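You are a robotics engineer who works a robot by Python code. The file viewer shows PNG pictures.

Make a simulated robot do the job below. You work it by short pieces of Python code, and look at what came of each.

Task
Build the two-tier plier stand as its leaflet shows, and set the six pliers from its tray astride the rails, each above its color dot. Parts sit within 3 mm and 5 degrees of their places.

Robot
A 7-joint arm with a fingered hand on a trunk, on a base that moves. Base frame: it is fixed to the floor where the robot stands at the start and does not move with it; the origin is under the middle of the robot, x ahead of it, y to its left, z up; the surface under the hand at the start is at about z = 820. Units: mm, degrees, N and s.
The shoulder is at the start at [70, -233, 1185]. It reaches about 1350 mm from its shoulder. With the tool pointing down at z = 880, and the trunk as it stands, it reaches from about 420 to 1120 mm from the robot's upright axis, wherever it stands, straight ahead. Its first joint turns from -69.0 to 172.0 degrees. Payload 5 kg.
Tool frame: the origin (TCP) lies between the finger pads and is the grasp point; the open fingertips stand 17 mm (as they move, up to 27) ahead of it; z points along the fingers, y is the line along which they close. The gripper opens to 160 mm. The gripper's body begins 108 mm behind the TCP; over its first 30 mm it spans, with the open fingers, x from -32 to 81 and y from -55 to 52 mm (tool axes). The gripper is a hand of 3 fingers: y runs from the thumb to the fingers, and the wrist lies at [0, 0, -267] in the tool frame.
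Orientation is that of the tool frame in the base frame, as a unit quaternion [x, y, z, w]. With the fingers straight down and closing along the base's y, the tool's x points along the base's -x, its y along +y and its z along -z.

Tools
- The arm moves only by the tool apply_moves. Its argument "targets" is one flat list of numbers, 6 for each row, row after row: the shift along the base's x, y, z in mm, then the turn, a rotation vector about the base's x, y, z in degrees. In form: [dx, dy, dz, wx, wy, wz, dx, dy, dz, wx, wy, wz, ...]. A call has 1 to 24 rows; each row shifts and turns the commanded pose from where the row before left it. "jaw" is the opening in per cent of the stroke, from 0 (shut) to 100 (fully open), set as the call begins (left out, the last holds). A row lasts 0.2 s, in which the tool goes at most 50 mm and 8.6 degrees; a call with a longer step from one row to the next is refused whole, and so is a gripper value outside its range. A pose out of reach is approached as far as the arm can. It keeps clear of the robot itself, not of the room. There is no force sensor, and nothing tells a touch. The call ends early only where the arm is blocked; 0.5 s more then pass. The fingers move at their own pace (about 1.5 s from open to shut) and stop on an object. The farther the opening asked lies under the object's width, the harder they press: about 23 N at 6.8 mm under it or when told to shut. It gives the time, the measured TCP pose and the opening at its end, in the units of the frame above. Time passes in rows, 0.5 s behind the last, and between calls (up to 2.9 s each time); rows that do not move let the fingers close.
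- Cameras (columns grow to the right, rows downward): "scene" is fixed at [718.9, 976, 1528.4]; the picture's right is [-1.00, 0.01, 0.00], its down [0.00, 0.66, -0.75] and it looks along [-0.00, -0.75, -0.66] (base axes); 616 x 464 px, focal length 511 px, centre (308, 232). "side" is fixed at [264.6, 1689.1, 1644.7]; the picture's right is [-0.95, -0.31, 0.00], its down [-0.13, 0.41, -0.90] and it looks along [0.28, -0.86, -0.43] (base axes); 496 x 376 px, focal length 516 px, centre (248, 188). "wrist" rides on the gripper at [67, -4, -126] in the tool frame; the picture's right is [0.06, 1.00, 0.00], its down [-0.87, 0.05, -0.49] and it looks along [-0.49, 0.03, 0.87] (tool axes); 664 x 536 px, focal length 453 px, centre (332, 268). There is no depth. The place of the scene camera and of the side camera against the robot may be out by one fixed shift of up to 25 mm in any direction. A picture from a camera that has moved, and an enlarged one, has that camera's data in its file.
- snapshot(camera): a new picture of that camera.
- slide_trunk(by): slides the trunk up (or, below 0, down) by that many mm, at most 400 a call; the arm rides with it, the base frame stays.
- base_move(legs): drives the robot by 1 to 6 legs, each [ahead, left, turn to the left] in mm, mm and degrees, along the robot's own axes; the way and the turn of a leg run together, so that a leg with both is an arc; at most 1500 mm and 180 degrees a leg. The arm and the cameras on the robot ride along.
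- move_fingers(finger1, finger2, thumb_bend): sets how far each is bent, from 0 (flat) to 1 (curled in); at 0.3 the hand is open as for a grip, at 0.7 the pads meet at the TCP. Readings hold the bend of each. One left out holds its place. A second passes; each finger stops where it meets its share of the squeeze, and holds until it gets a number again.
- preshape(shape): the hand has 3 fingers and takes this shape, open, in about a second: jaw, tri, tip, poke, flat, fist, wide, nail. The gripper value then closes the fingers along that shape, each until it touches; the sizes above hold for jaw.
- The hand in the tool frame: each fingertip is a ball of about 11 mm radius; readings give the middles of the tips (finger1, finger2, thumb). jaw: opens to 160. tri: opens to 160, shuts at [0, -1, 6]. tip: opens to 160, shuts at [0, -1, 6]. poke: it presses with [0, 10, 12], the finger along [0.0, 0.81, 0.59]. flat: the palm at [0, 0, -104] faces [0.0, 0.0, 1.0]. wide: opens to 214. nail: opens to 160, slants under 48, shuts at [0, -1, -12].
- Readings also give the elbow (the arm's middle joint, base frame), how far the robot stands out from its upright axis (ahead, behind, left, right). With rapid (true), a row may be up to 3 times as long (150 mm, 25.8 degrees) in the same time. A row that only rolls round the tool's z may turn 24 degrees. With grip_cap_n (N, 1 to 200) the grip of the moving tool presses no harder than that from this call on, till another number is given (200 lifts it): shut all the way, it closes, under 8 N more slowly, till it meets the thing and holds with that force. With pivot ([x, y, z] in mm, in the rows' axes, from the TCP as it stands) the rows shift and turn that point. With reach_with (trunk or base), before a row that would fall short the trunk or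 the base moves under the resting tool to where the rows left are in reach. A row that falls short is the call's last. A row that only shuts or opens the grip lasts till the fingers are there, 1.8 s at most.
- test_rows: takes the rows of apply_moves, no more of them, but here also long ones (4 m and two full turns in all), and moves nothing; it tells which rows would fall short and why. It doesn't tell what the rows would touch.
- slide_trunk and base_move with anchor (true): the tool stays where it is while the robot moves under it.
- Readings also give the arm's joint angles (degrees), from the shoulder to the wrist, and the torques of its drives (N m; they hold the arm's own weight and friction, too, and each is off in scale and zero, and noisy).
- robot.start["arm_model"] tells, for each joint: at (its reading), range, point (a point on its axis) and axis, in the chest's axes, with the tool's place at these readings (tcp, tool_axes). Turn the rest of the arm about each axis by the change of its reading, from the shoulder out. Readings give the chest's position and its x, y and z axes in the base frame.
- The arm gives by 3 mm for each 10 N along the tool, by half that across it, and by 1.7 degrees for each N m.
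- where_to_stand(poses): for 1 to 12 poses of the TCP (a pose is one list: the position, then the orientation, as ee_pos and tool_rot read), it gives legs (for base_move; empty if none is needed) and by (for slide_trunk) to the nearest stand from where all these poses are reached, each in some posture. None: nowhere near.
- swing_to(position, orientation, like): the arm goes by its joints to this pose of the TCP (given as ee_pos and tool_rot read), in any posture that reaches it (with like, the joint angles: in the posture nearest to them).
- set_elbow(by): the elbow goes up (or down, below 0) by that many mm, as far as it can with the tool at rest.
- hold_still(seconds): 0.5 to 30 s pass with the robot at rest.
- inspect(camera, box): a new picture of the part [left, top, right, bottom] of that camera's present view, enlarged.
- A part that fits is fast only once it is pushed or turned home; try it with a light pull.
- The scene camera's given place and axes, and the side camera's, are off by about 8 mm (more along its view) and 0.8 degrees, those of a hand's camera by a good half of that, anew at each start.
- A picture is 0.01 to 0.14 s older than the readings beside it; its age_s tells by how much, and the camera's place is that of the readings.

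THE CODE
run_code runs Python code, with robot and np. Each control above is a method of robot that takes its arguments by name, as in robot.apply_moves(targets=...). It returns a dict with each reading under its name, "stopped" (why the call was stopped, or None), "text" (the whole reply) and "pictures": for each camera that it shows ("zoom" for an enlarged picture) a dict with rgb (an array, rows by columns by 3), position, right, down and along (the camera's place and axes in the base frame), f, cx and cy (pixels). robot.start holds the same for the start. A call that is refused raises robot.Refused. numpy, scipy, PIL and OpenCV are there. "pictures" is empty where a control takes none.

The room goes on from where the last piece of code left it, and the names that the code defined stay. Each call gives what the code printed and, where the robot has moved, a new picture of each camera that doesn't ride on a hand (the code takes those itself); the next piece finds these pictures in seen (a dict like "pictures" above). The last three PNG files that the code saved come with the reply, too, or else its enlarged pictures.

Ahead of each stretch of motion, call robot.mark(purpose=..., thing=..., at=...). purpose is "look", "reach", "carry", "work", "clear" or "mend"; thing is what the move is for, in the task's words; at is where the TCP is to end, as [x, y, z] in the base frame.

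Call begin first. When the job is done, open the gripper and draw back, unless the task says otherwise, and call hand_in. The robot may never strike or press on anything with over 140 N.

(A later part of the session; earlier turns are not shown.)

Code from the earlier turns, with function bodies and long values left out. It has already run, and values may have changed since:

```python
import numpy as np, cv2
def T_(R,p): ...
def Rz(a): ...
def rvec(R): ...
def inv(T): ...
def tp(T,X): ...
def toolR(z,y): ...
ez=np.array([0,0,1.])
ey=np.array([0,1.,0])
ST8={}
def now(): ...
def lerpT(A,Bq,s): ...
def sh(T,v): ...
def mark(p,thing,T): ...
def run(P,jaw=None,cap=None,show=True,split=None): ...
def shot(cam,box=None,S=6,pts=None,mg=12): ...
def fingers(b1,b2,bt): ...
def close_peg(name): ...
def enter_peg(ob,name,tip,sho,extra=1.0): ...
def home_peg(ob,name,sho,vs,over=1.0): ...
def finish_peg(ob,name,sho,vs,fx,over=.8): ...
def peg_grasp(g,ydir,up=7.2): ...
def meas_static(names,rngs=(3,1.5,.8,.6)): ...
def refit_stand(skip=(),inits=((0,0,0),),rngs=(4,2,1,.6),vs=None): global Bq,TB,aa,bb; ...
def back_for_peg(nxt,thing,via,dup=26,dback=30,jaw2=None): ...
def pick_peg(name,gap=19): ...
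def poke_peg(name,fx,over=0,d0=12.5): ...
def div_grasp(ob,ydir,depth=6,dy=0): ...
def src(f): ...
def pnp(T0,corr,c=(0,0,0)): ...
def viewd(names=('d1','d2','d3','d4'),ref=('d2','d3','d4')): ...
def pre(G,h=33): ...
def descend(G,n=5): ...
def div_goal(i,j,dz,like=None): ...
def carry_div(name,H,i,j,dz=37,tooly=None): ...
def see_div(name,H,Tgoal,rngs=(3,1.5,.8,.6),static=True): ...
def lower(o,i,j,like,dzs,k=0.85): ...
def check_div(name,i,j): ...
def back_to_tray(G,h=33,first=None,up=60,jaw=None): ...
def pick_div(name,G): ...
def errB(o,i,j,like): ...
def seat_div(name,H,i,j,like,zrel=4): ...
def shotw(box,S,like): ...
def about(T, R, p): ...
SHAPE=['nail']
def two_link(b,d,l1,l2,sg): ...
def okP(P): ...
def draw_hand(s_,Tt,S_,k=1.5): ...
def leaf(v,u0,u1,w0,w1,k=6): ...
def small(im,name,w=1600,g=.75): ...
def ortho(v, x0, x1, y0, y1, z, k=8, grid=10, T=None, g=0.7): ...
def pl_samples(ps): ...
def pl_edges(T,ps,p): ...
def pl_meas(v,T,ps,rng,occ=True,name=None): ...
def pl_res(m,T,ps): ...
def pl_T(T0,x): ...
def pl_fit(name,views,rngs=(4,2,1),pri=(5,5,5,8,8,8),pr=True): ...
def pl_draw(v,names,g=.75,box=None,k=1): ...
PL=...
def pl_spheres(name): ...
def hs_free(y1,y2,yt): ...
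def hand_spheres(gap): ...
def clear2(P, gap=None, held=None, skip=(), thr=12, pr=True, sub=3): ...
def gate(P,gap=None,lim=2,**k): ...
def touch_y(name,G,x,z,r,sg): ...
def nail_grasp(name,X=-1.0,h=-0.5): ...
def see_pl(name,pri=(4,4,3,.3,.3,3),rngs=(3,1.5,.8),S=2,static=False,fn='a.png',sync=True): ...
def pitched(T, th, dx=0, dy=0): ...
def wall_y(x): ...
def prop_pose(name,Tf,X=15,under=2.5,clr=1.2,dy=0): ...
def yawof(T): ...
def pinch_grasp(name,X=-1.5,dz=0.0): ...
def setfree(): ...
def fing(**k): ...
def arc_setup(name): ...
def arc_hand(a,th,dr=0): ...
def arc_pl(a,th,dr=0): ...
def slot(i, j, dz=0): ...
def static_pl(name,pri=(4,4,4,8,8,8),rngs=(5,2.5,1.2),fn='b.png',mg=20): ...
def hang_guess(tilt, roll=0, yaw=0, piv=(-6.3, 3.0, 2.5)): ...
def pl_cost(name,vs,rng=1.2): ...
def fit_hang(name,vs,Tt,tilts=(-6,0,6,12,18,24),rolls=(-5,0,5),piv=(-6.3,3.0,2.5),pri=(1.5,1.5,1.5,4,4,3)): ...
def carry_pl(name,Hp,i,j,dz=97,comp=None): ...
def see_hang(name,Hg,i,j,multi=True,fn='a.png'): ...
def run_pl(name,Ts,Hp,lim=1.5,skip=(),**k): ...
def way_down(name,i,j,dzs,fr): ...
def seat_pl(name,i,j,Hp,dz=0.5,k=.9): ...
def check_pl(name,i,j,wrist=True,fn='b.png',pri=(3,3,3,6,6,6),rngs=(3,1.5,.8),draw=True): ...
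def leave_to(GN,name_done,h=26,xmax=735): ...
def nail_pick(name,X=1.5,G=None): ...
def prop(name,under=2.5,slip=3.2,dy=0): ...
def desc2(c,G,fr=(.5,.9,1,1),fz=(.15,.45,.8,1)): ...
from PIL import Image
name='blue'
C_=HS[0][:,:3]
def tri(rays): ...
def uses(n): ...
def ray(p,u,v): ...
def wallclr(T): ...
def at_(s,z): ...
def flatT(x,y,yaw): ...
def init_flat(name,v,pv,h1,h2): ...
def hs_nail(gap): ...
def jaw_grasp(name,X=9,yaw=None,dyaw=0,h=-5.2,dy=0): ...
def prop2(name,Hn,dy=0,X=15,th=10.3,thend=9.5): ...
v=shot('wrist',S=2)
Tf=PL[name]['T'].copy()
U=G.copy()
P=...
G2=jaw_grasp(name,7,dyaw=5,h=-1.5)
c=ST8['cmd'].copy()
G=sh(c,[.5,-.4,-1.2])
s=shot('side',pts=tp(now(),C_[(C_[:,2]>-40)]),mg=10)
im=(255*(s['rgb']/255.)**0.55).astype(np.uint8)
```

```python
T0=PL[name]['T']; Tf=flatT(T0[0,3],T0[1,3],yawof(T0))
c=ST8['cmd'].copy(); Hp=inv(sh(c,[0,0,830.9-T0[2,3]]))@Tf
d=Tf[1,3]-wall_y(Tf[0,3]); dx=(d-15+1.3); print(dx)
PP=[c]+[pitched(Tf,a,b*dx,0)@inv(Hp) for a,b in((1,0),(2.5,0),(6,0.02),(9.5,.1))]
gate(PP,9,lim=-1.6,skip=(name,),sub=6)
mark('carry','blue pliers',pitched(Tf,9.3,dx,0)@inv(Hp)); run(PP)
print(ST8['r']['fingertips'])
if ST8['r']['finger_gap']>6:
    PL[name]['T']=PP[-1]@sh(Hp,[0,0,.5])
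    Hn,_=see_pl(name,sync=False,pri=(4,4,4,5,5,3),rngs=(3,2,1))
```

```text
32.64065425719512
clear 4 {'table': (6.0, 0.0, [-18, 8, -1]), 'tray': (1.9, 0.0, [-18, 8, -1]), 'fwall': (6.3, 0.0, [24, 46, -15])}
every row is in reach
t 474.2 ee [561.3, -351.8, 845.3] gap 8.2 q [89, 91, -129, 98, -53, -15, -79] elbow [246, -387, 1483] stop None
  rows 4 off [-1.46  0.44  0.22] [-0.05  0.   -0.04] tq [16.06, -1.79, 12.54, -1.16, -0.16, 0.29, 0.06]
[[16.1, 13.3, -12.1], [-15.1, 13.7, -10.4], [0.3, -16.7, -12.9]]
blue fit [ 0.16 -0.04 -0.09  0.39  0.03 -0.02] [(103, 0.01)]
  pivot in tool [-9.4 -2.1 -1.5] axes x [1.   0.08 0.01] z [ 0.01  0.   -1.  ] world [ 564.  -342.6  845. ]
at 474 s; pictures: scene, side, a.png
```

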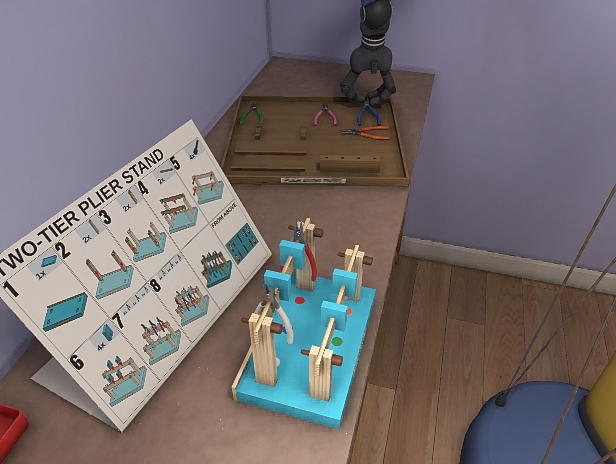

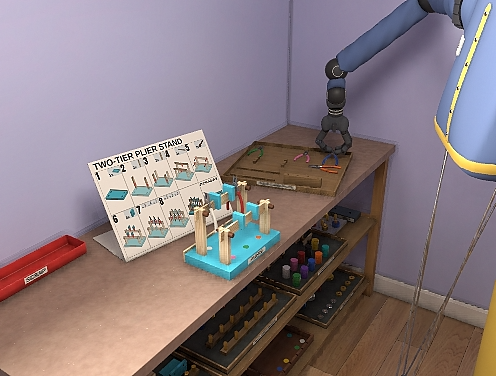

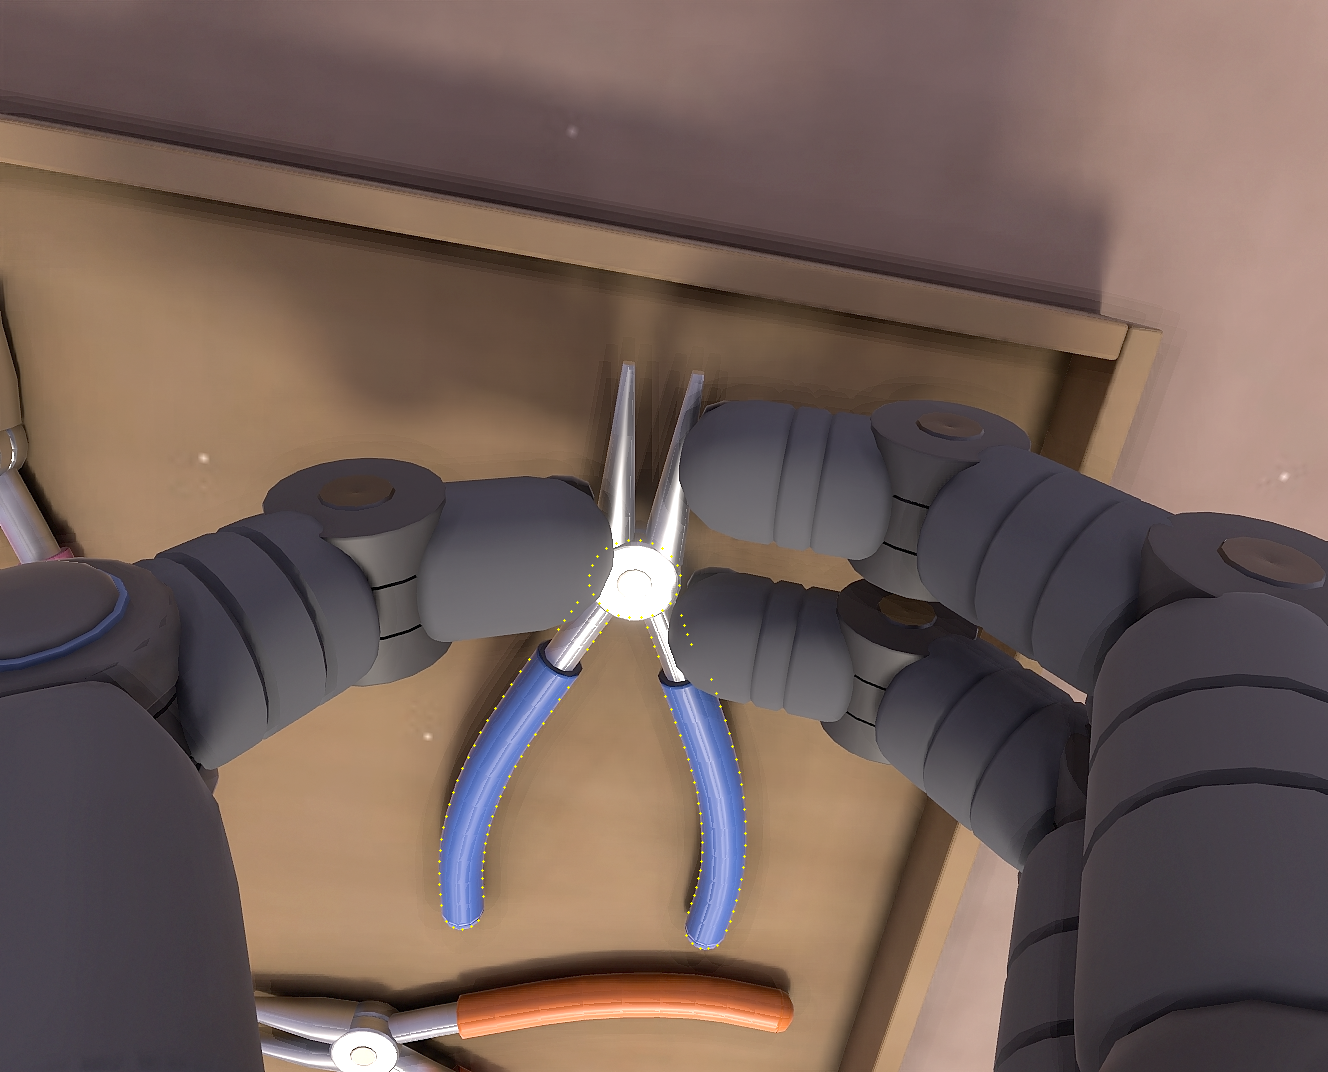

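```python
c=ST8['cmd'].copy()
PP=[c]+[pitched(Tf,a,b*dx,b*1)@inv(Hp) for a,b in((9.8,.35),(9.8,.75),(9.2,.97),(8.4,1))]
gate(PP,9,lim=0.5,skip=(name,),sub=6); run(PP)
PL[name]['T']=PP[-1]@Hn
Hn,_=see_pl(name,sync=False,pri=(4,4,4,5,5,3),rngs=(3,2,1))
T=PL[name]['T']; print('  pivot to wall',(T[1,3]-wall_y(T[0,3])).round(1), ST8['r']['finger_gap'])
def release_rise(name,z=869):
    c=ST8['cmd'].copy(); Gp=pinch_grasp(name)
    up=T_(Rz(yawof(c))@toolR(-ez,-ey),[c[0,3],c[1,3]-1,z-1]); Gu=T_(Gp[:3,:3],[*Gp[:2,3],z+.5])
    P=[c,sh(c,[0,0,.5]),lerpT(c,up,.25),lerpT(c,up,.7),up]; okP(P)
    mark('reach',name+' pliers',Gp)
    run(P,jaw=15,cap=20)
    fingers(0.44,0.645,0.645); SHAPE[0]='free'; setfree()
    run([up,lerpT(up,Gu,.25),lerpT(up,Gu,.55),lerpT(up,Gu,.85),Gu]); setfree()
    print(ST8['r']['fingertips'])
    see_pl(name,pri=(4,4,4,5,5,3))
    T=PL[name]['T']; S_=pl_spheres(name); print('lowest',((tp(T,S_[:,:3]))[:,2]-S_[:,3]).min().round(2),'to wall',(T[1,3]-wall_y(T[0,3])).round(1))
if ST8['r']['finger_gap']>6 and abs(T[1,3]-wall_y(T[0,3])-15)<4: release_rise(name)
```

```text
clear 4 {'tray': (3.8, 4.0, [12, 8, -1]), 'fwall': (3.8, 4.0, [12, 8, -1])}
every row is in reach
t 475.6 ee [562.9, -380.7, 843.5] gap 8.1 q [88, 91, -128, 95, -52, -12, -83] elbow [239, -388, 1482] stop None
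  rows 4 off [-1.37  1.15  0.29] [-0.02  0.05  0.03] tq [12.54, 0.15, 14.47, -1.91, -0.02, 0.1, -0.34]
blue fit [ 0.12  0.13  0.11 -0.09  0.04 -0.12] [(103, 0.01)]
  pivot in tool [-9.4 -2.1 -1.6] axes x [1.   0.08 0.01] z [ 0.01 -0.   -1.  ] world [ 565.5 -372.   843.4]
  pivot to wall 14.8 8.1
every row is in reach
t 477.6 ee [564.3, -382.2, 867.6] gap 22.1 q [90, 94, -125, 92, -55, -2, -88] elbow [211, -391, 1484] stop None
  rows 4 off [ 0.03  0.65 -0.4 ] [0.16 0.01 0.06] tq [11.37, -2.2, 13.87, -2.0, -0.15, 0.59, -0.09]
  tips [[14.8, 42.7, -1.6], [-14.8, 10.6, -4.2], [-1.0, -12.9, -6.4]] [0.55, 0.72, 0.65] None
t 480.2 ee [568.6, -376.0, 870.5] gap 72.3 q [88, 94, -123, 92, -55, -2, -107] elbow [220, -390, 1485] stop None
  rows 4 off [-0.21  1.51  1.  ] [ 0.09  0.35 -0.29] tq [12.59, 0.03, 15.52, 0.37, 0.09, 0.62, -0.33]
[[15.0, 62.1, 6.0], [-15.3, 22.5, 7.8], [-0.3, -24.2, 5.1]]
blue fit [-0.52  0.52  0.16  0.12 -0.38 -0.03] [(69, 0.03)]
  pivot in tool [-7.   0.6 26.1] axes x [ 0.9   0.42 -0.14] z [-0.13 -0.05 -0.99] world [ 565.  -371.5  843.6]
lowest 826.7 to wall 15.3
at 480 s; pictures: scene, side, a.png
```

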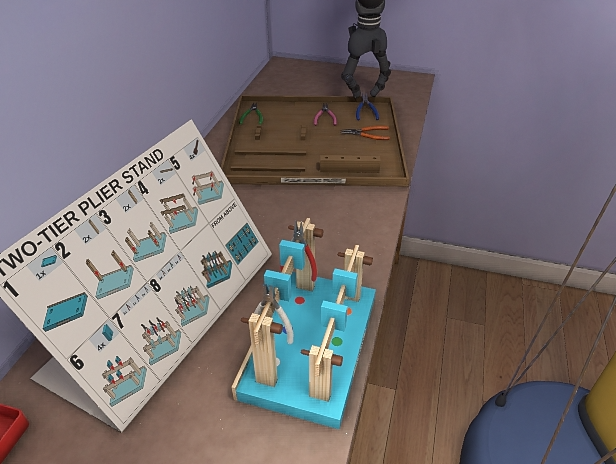

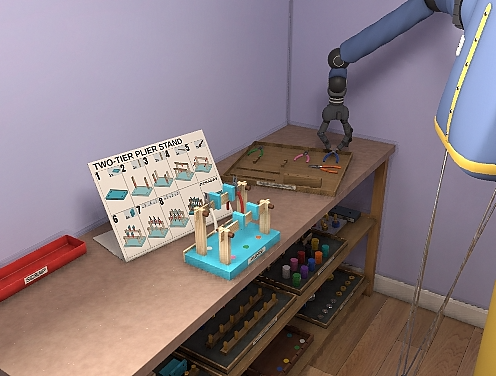

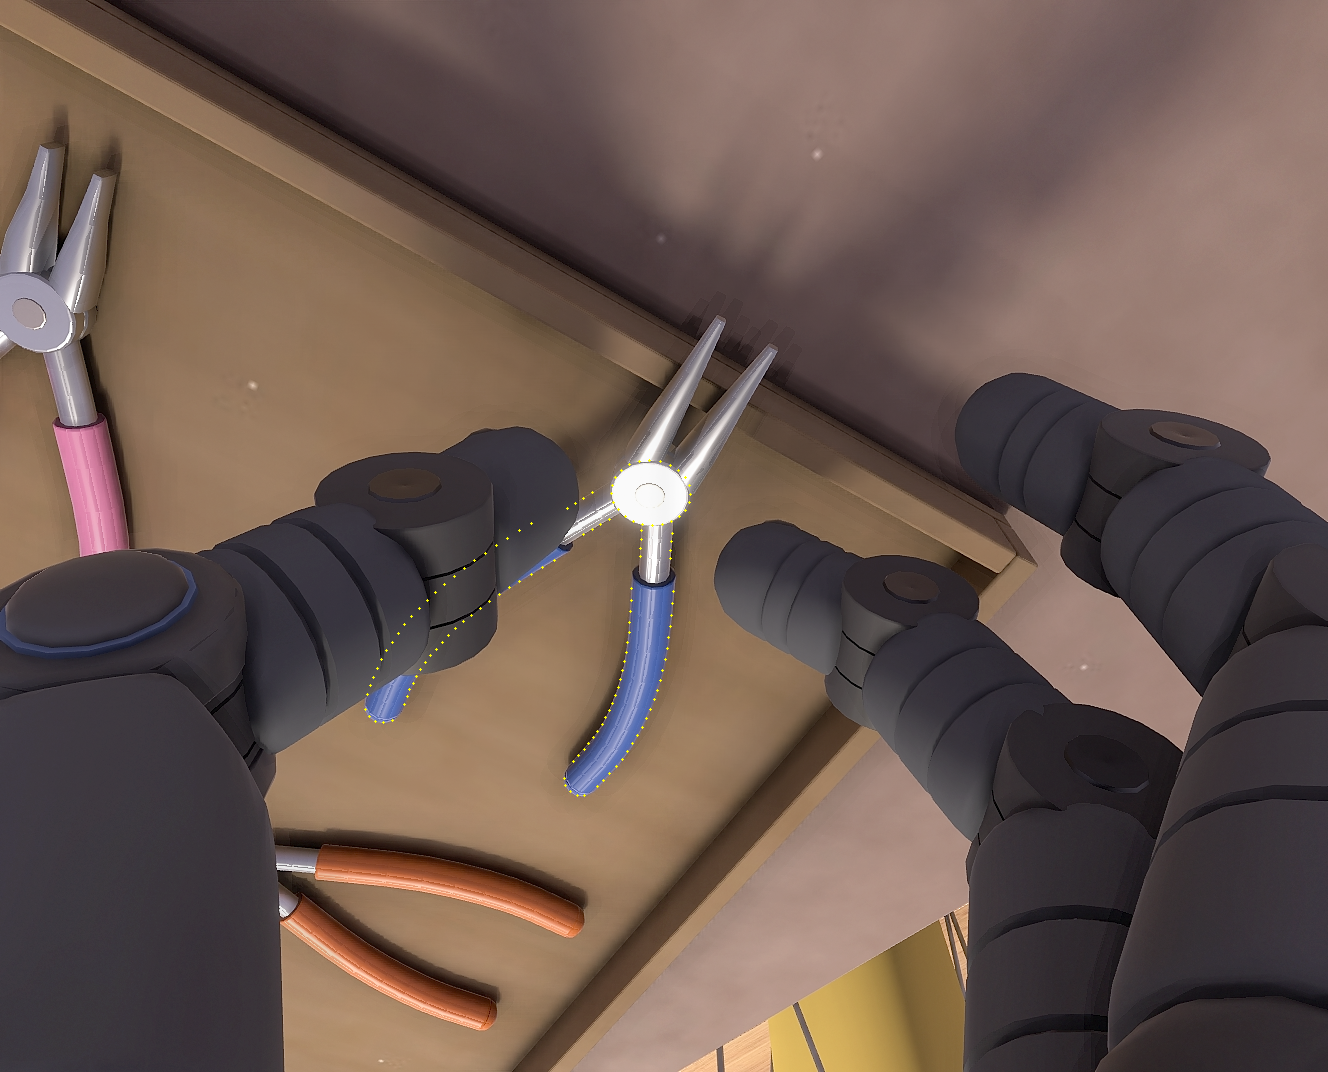

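```python
def pinch_pick(name,X=-2.0,dz=-0.7):
    Gp=pinch_grasp(name,X=X,dz=dz)
    P=desc2(ST8['cmd'],Gp); gate(P,lim=0.0); run(P,cap=4); setfree()
    Hn,_=see_pl(name,pri=(3,3,3,3,3,3))
    G2=pinch_grasp(name,X=X,dz=0.0); e=G2[:3,3]-ST8['cmd'][:3,3]; print('err',e.round(2), rvec(G2[:3,:3]@ST8['cmd'][:3,:3].T).round(1))
    if np.linalg.norm(e[:2])<1.3 and -0.5<e[2]<1.3:
        fing(finger2=0.70,thumb_bend=0.70)
        see_pl(name,pri=(3,3,3,3,3,3),sync=False); return True
    return False
print(pinch_pick(name))
```

```text
clear 4 {'blue': (4.1, 4.0, [0, -24, 5]), 'tray': (1.1, 4.0, [-6, -30, 20]), 'fwall': (1.9, 4.0, [-15, 28, -1]), 'table': (5.2, 4.0, [-6, -30, 20])}
every row is in reach
t 481.5 ee [568.2, -375.8, 848.2] gap 72.9 q [86, 92, -124, 91, -51, -1, -107] elbow [232, -387, 1482] stop None
  rows 4 off [-0.08  0.8   0.09] [ 0.06  0.1  -0.05] tq [14.6, 4.55, 16.14, -0.36, 0.11, 0.29, -0.12]
blue fit [-0.26  0.29 -0.37 -0.05  0.21 -0.02] [(95, 0.04)]
  pivot in tool [-6.3  1.   4.6] axes x [ 0.9   0.42 -0.14] z [-0.13 -0.06 -0.99] world [ 564.7 -371.2  843.2]
err [-0.37  0.28  0.58] [-0.   0.1  0. ]
  tips [[15.0, 62.0, 6.3], [-14.9, 16.0, 7.2], [-0.5, -15.4, 6.8]] [0.44, 0.67, 0.69] None t 482.7
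blue fit [-0.04  0.02 -0.52  0.08  0.01 -0.08] [(65, 0.09)]
  pivot in tool [-6.3  1.1  5. ] axes x [ 0.9   0.42 -0.14] z [-0.13 -0.06 -0.99] world [ 564.7 -371.2  842.7]
True
at 483 s; pictures: scene, side, a.png
```

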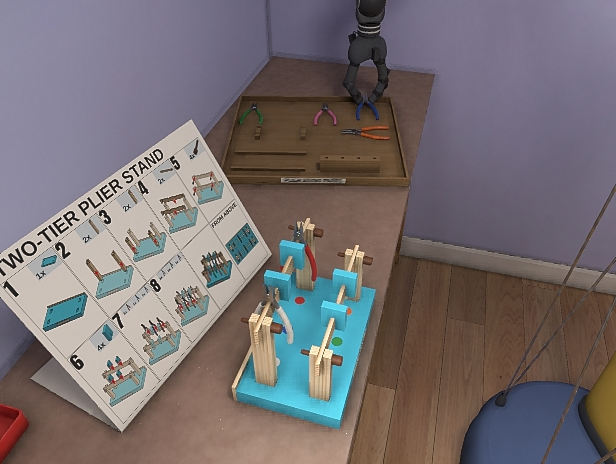

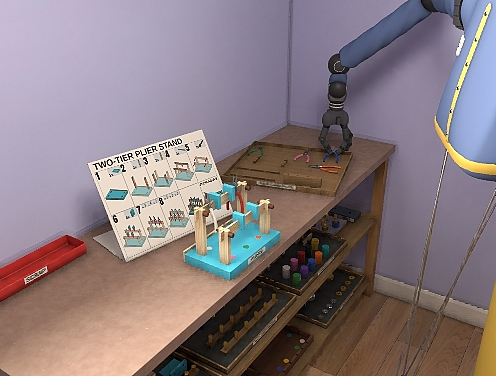

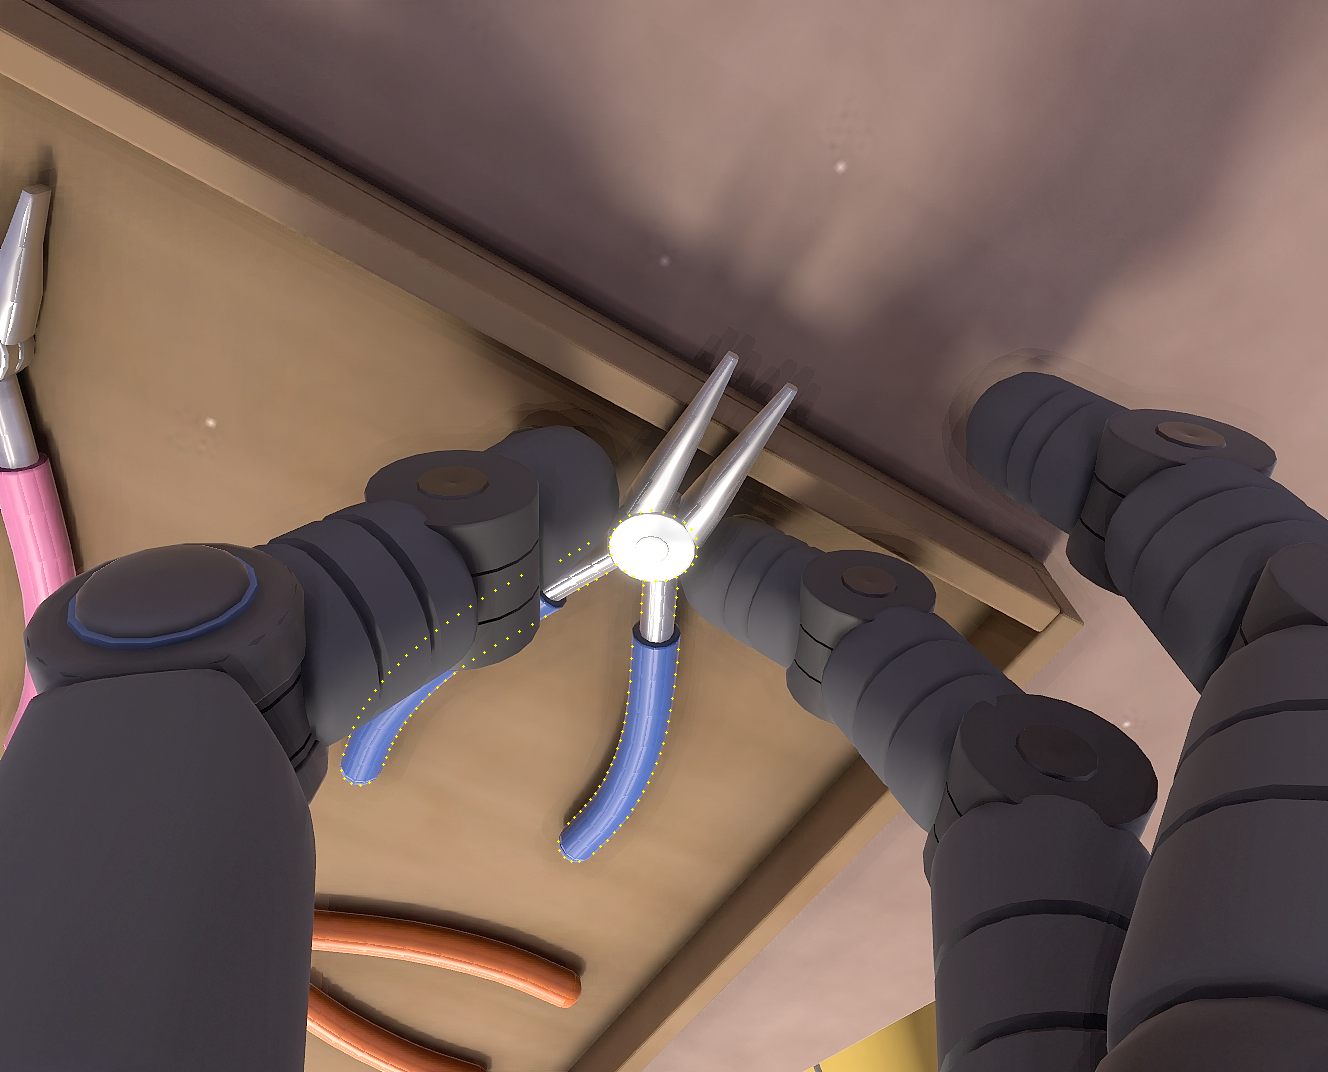

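```python
def stand_up(name,i,j):
    AR=arc_setup(name); c=ST8['cmd']
    P=[c]+[arc_hand(AR,t) for t in (11,17,26,37,47)]+[arc_hand(AR,t,-1.5) for t in (53,63,74,84,90)]
    P+=[sh(P[-1],[0,0,5]),sh(P[-1],[0,0,14])]
    gate(P,lim=0,skip=(name,))
    mark('carry',name+' pliers',slot(i,j)@inv(hang_guess(10,-4,piv=(-5,3.5,5))))
    run(P); print(ST8['r']['fingertips'])
    return see_hang(name,hang_guess(14,-4,piv=(-6.3,3,4.5)),i,j)
i,j=1,0
Hw,vs,Tt=stand_up(name,i,j)
P=carry_pl(name,Hw,i,j)
for T in P[::2]+[P[-1]]: print(T[:3,3].round(0), round(yawof(T),1), T[:3,2].round(2))
```

```text
clear 12 {'table': (4.7, 0.0, [6, -21, 20]), 'tray': (0.6, 0.0, [6, -21, 20]), 'fwall': (4.3, 0.0, [-15, 22, -1])}
every row is in reach
t 485.5 ee [566.4, -289.5, 937.8] gap 60.9 q [88, 96, -114, 106, -64, -7, -98] elbow [193, -394, 1490] stop None
  rows 12 off [-0.81  0.58  1.46] [ 0.05  0.   -0.04] tq [12.98, -0.77, 17.47, -0.18, 0.23, 0.69, -0.17]
[[15.0, 62.0, 6.3], [-14.4, 18.0, 8.9], [-0.6, -12.0, 5.5]]
true-cmd [-1.1 -1.   0.2]
blue fit [-0.25  0.18 -0.1   0.03 -0.14 -0.3 ] [(40, 0.12), (109, 0.11), (112, 0.2)]
  inliers 237 (24, -5) pivot in tool [-7.3  3.8  5. ] turn from ideal hang (own axes: about length, width, face) [-0.7 25.6 -7.1]
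from its place (back,left,up): [  22.29 -767.62  -70.96] turn [26.6  -3.26 16.27]
25
clear 23 {'held-orange': (19.4, 0.0, [-49, 1, 87]), 'held-red': (11.4, 17.3, [-49, 1, 87]), 'held-d3': (2.5, 23.0, [-49, 1, 87]), 'held-white': (20.7, 23.0, [-49, 1, 87]), 'held-R1': (23.7, 23.0, [-49, 1, 87])}
every row is in reach
Traceback (most recent call last):
  File "code233", line 12, in <module>
    P=carry_pl(name,Hw,i,j)
  File "code170", line 6, in carry_pl
    P=plan(W,blend=45,v0=.2,v1=.12,acc=.16,vm=46); print(len(P)); gate(P[1:],held=(name,Hp),lim=4,thr=25); return P
                                                                  ~~~~^^^^^^^^^^^^^^^^^^^^^^^^^^^^^^^^^^^
  File "code156", line 50, in gate
    cl=clear2(P,gap,**k); okP(P); bad={a:b for a,b in cl.items() if b[0]<lim}; assert not bad,bad
                                                                                      ^^^^^^^
AssertionError: {'held-d3': (2.5, 23.0, [-49, 1, 87])}
at 486 s; pictures: scene, side, b.png, a.png
```

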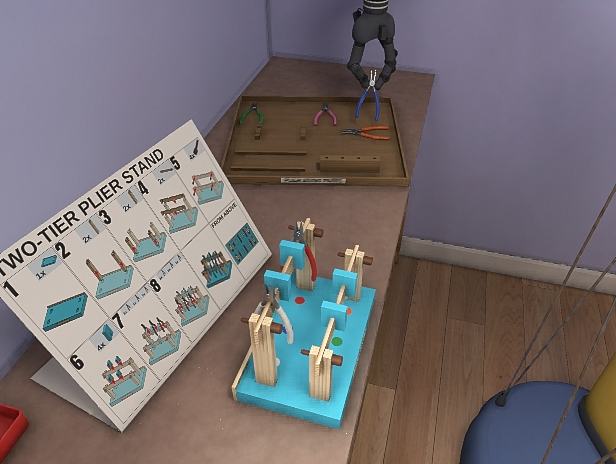

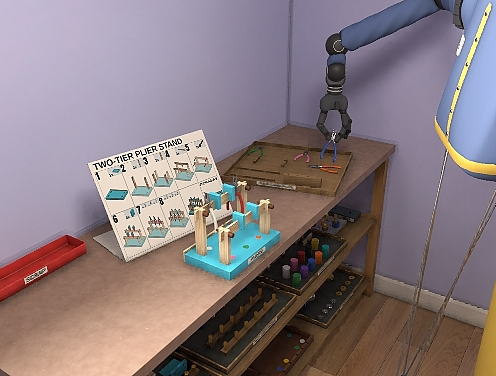

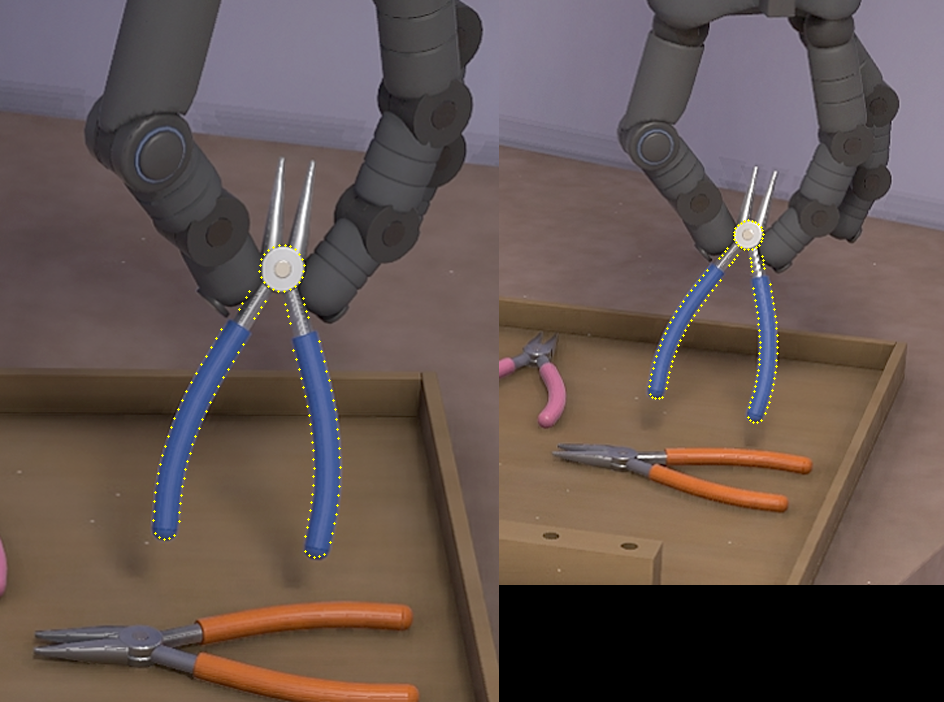

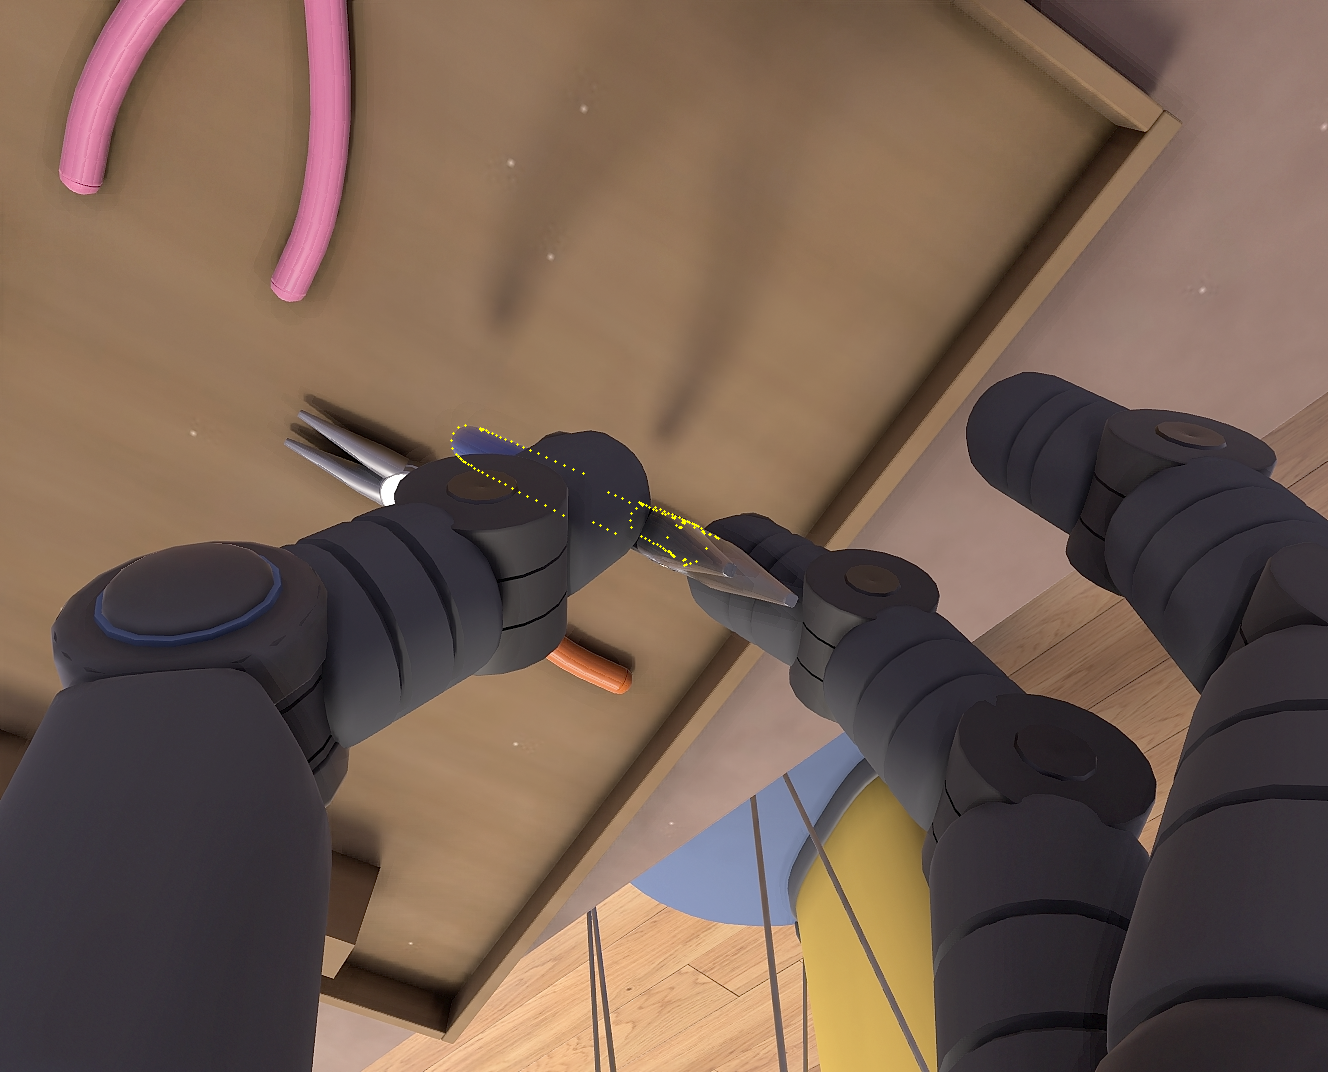

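```python
P=carry_pl(name,Hw,i,j,dz=112)
clear2(P[1:],held=(name,hang_guess(5,-4,piv=(-6.3,3,6))),thr=25)
print(P[-1].round(1))
run(P)
Hw,vs,Tt=see_hang(name,Hw,i,j)
print(ST8['r']['fingertips'])
```

```text
25
clear 23 {'held-orange': (19.4, 0.0, [-49, 1, 87]), 'held-red': (19.5, 17.3, [-49, 1, 87]), 'held-d3': (17.4, 23.0, [-49, 1, 87]), 'held-white': (23.5, 23.0, [-49, 1, 87])}
every row is in reach
clear 23 {'held-table': (21.4, 0.0, [-22, 18, 96]), 'held-tray': (17.3, 0.0, [-22, 18, 96]), 'held-red': (10.0, 18.3, [-22, 18, 96]), 'held-d3': (18.7, 23.0, [-22, 18, 96])}
[[   0.1   -1.     0.   763.2]
 [  -1.    -0.1    0.   454.4]
 [   0.     0.    -1.  1120.4]
 [   0.     0.     0.     1. ]]
t 490.6 ee [762.6, 455.5, 1120.3] gap 60.7 q [105, 24, -114, 103, -69, 9, -10] elbow [666, 62, 1627] stop None
  rows 24 off [-0.57  1.06 -0.14] [0.31 0.19 0.05] tq [52.31, -2.45, 18.68, -5.15, 0.11, 0.37, -0.2]
true-cmd [ 0.8 -1.9  0.6]
blue fit [-0.03  0.21  0.02 -0.17 -0.03 -0.02] [(85, 0.11), (106, 0.1), (109, 0.09)]
  inliers 288 (12, -5) pivot in tool [-7.7  4.1  4.3] turn from ideal hang (own axes: about length, width, face) [-3.1 11.4 -6.8]
from its place (back,left,up): [  0.9    1.31 113.62] turn [11.62 -6.67 -3.24]
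[[15.0, 62.0, 6.3], [-14.4, 18.0, 8.9], [-0.6, -12.0, 5.5]]
at 491 s; pictures: scene, side, b.png, a.png
```

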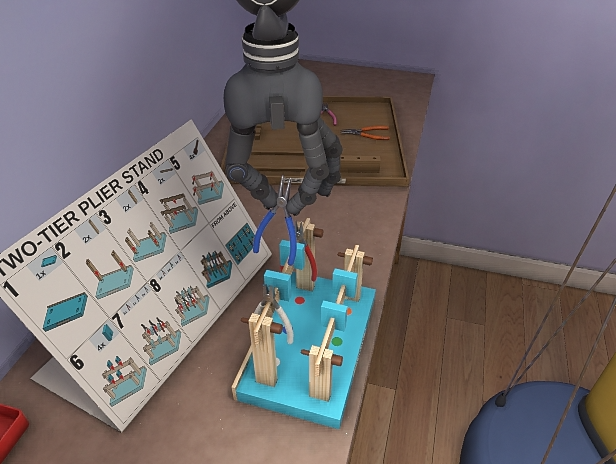

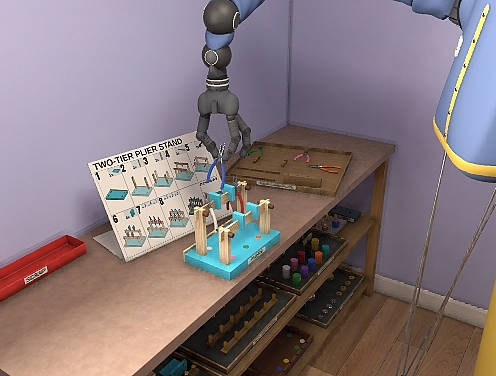

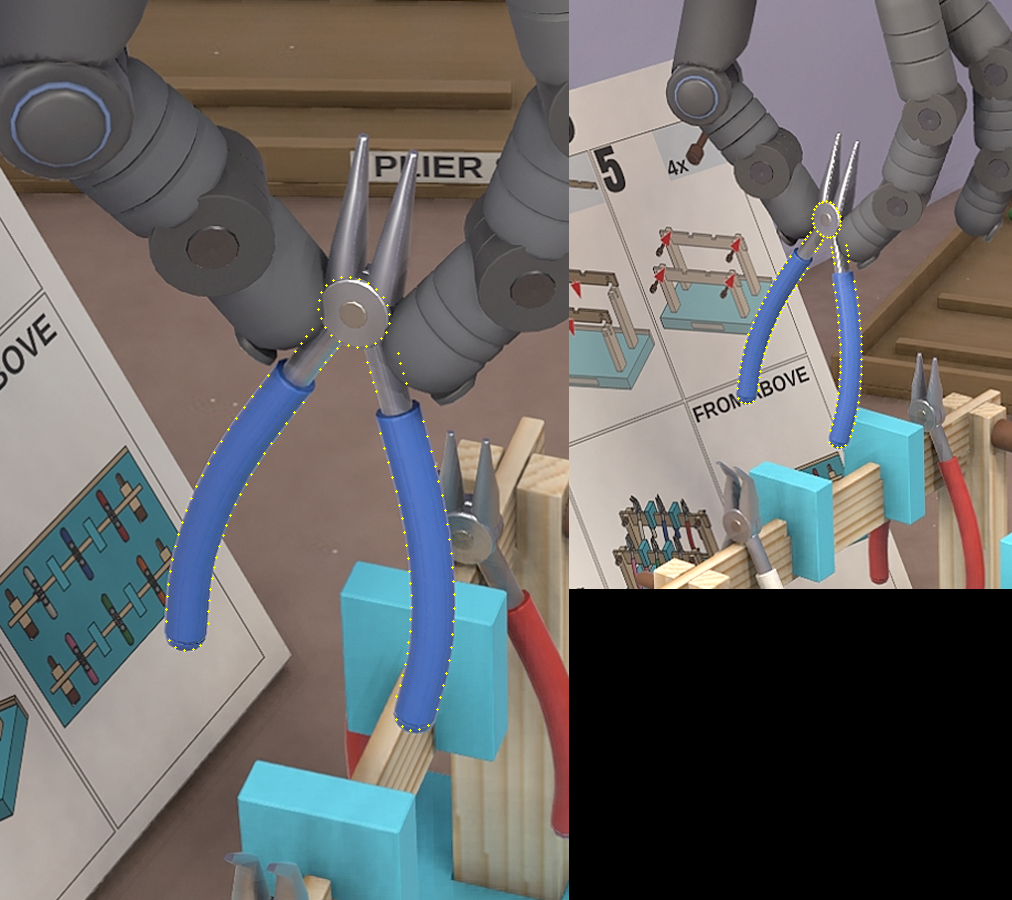

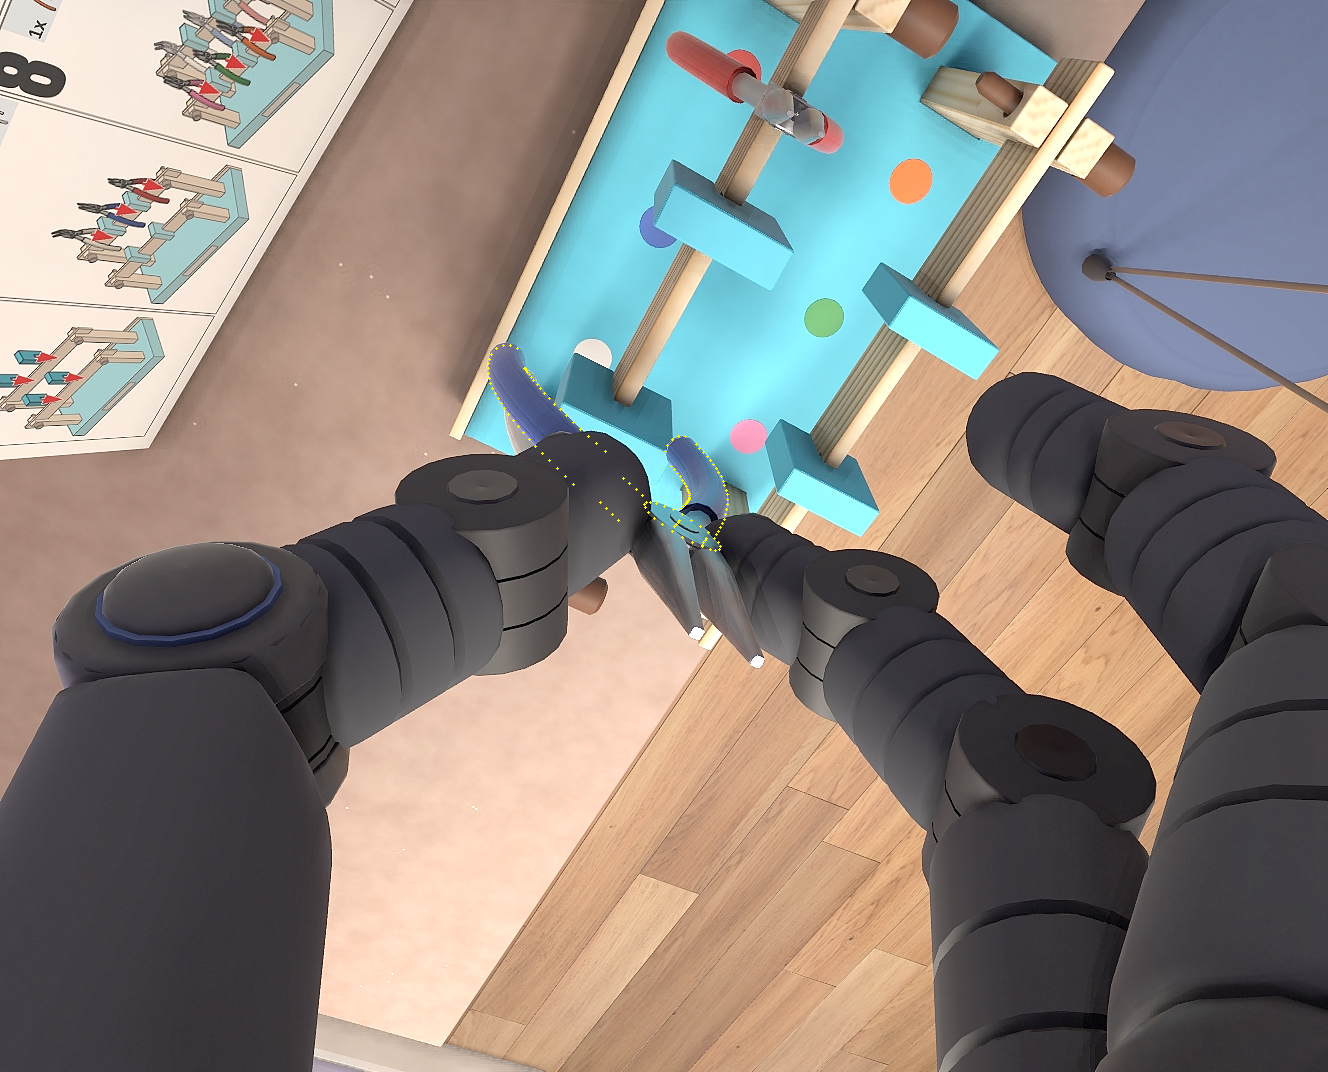

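```python
Ts=way_down(name,i,j,(106,94,74,50,28,13,6),(.3,.7,1,1,1,1,1))
run_pl(name,Ts,Hw)
Hw,vs,Tt=see_hang(name,Hw,i,j,multi=False)
```

```text
clear 7 {'held-d3': (11.8, 1.0, [-31, 10, 94]), 'held-R1': (2.5, 7.0, [-6, -6, 17]), 'd3': (9.9, 7.0, [0, -22, -6]), 'R1': (8.4, 7.0, [-15, 16, 6])}
every row is in reach
every row is in reach
t 492.5 ee [764.1, 456.5, 1014.4] gap 60.7 q [100, 13, -124, 90, -69, 18, -18] elbow [686, 162, 1582] stop None
  rows 7 off [-0.44  0.66  1.35] [ 0.23 -0.1   0.2 ] tq [55.96, -0.67, 16.95, -1.38, -0.47, 0.86, -0.19]
true-cmd [ 0.4 -1.5  0.1]
blue fit [ 0.13  0.12  0.12  2.06 -0.78 -0.2 ] [(68, 0.1), (56, 0.11), (63, 0.11)]
  pivot in tool [-7.7  3.9  4.2] [-3.2 13.6 -7. ]
from its place (back,left,up): [-0.5   0.47  5.4 ] turn [ 2.22 -0.32  0.06]
at 492 s; pictures: scene, side, b.png, a.png
```

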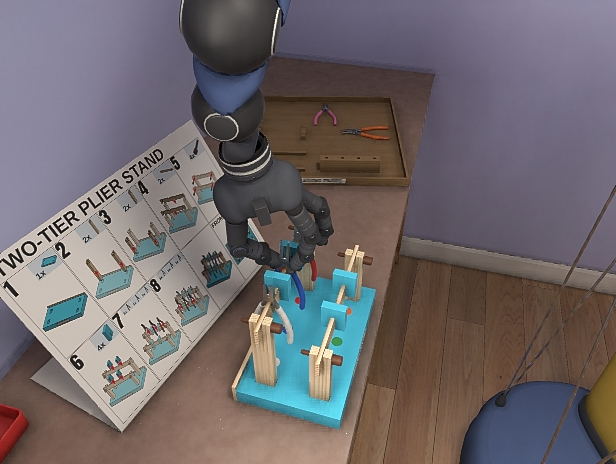

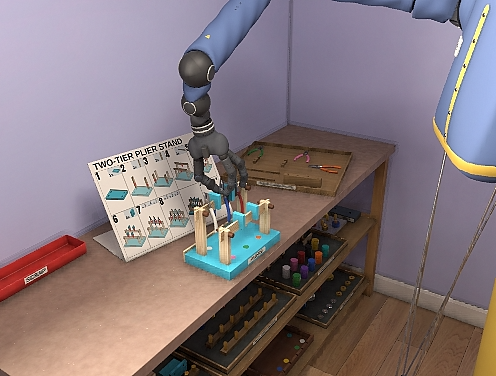

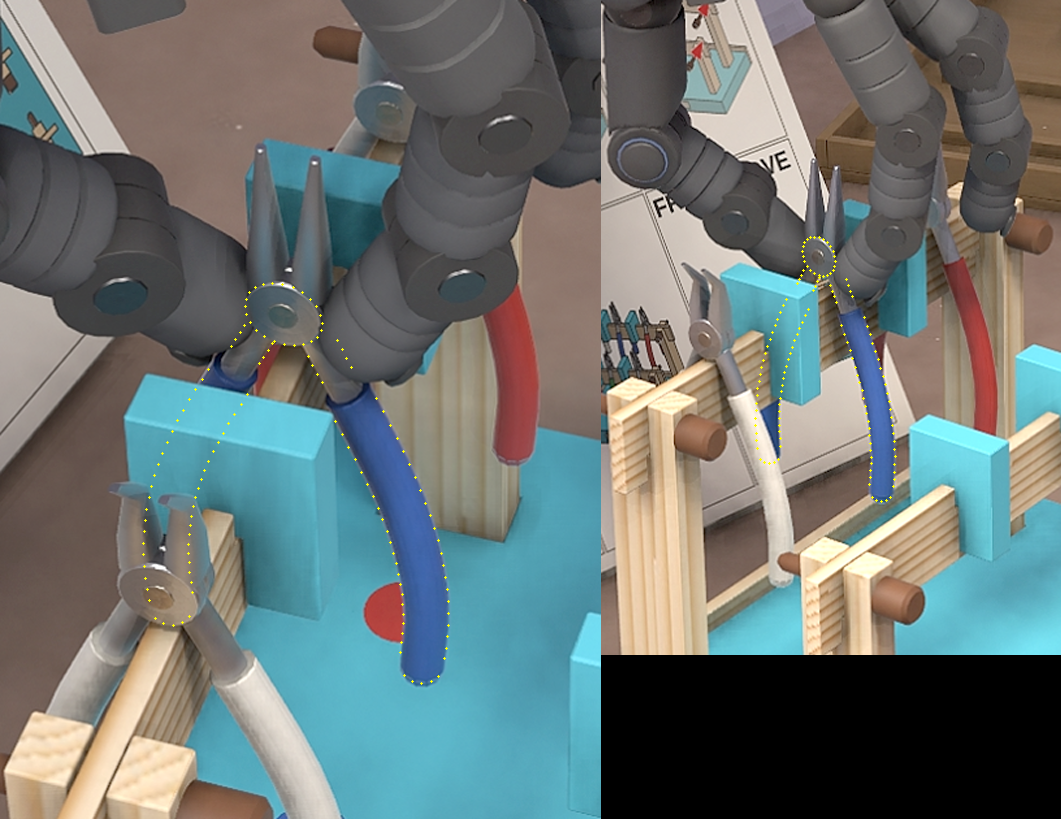

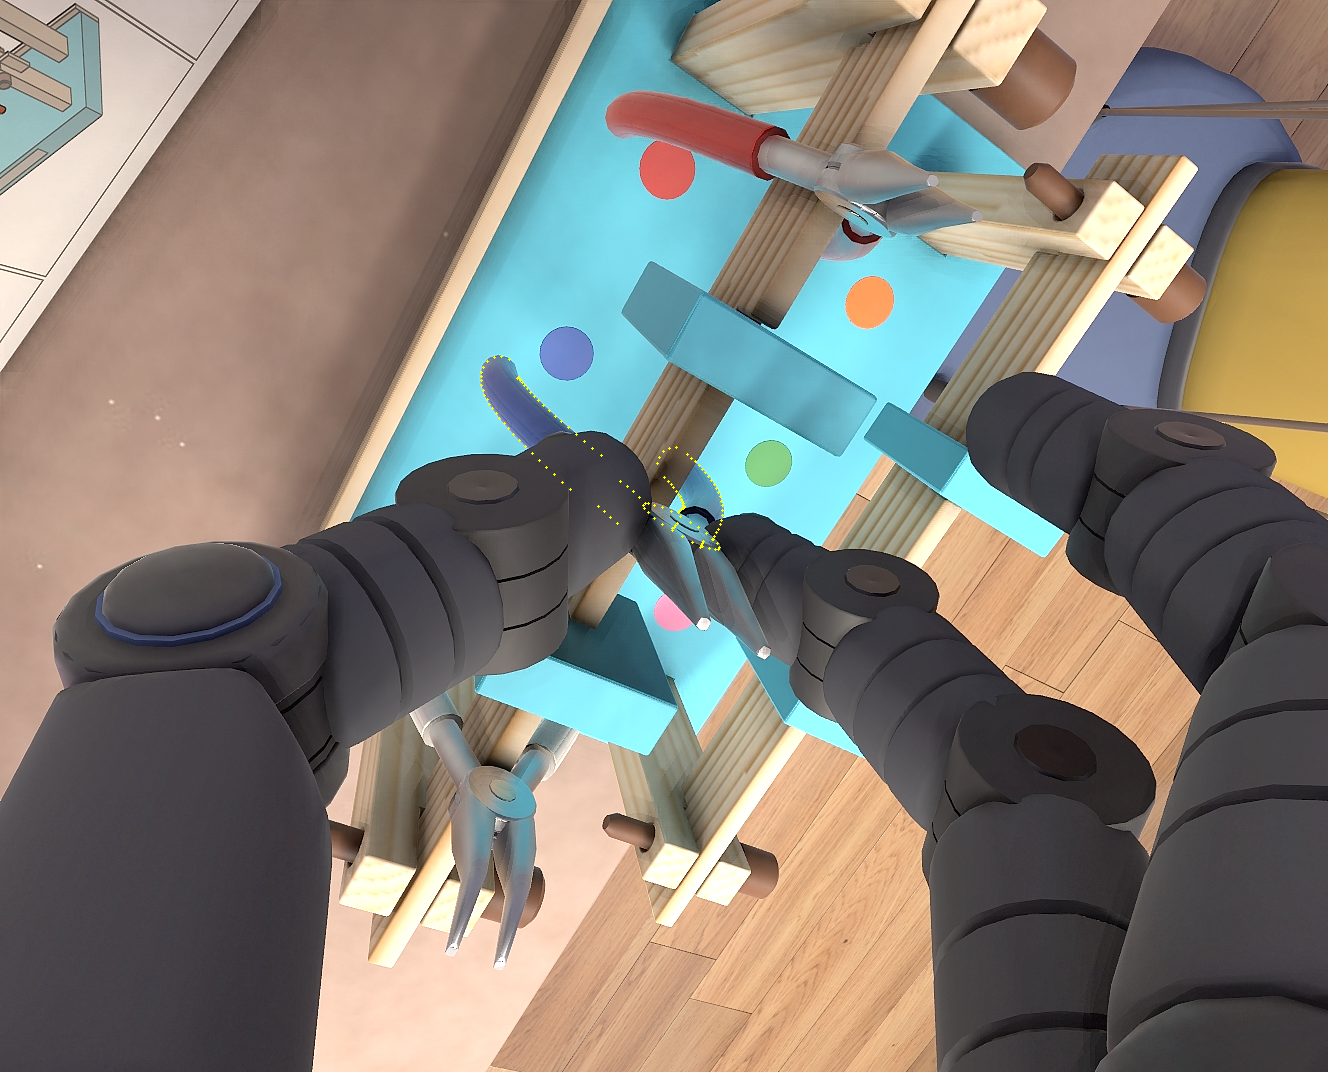

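```python
seat_pl(name,i,j,Hw,dz=0.0)
Hw,vs,Tt=see_hang(name,Hw,i,j,multi=False,fn='c.png')
e=inv(slot(i,j))@PL[name]['T']; print(e[:3,3].round(2))
if np.linalg.norm(e[1:3,3])<1.3 and e[0,3]<1.6:
    TRUEOFF=Tt[:3,3]-ST8['cmd'][:3,3]
    mark('clear',name+' pliers',sh(ST8['cmd'],[0,0,60]))
    fing(finger2=0.635,thumb_bend=0.635); setfree()
    check_pl(name,i,j)
```

```text
clear 3 {'d3': (9.1, 3.0, [0, -24, -10]), 'R1': (3.9, 3.0, [-15, 16, 6]), 'held-R1': (0.1, 3.0, [-6, -2, 11])}
every row is in reach
every row is in reach
t 493.3 ee [765.3, 455.5, 1008.8] gap 60.7 q [100, 13, -124, 89, -69, 18, -18] elbow [685, 164, 1576] stop None
  rows 3 off [0.45 0.19 1.14] [ 0.23 -0.1   0.2 ] tq [54.96, -3.72, 16.11, -4.21, -0.65, 0.82, -0.3]
true-cmd [ 1.  -1.7  0.7]
blue fit [ 0.05  0.   -0.28 -0.28  0.14  0.09] [(46, 0.09), (56, 0.1), (61, 0.09)]
  pivot in tool [-7.8  3.8  4.4] [-3.1 13.3 -7. ]
from its place (back,left,up): [0.6  0.07 0.33] turn [ 1.97 -0.38  0.13]
[ 0.33  0.54 -0.27]
  tips [[15.0, 62.0, 6.3], [-15.3, 23.7, 8.4], [-0.6, -16.9, 5.2]] [0.44, 0.63, 0.67] None t 494.6
blue fit [-0.22  0.68 -1.02 -1.73  1.52  0.08] [(60, 0.11), (70, 0.1), (60, 0.08)]
from its place (back,left,up): [ 0.03  0.29 -0.69] turn [-0.12  0.59  0.2 ]
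at 495 s; pictures: scene, side, c.png, b.png, a.png
```

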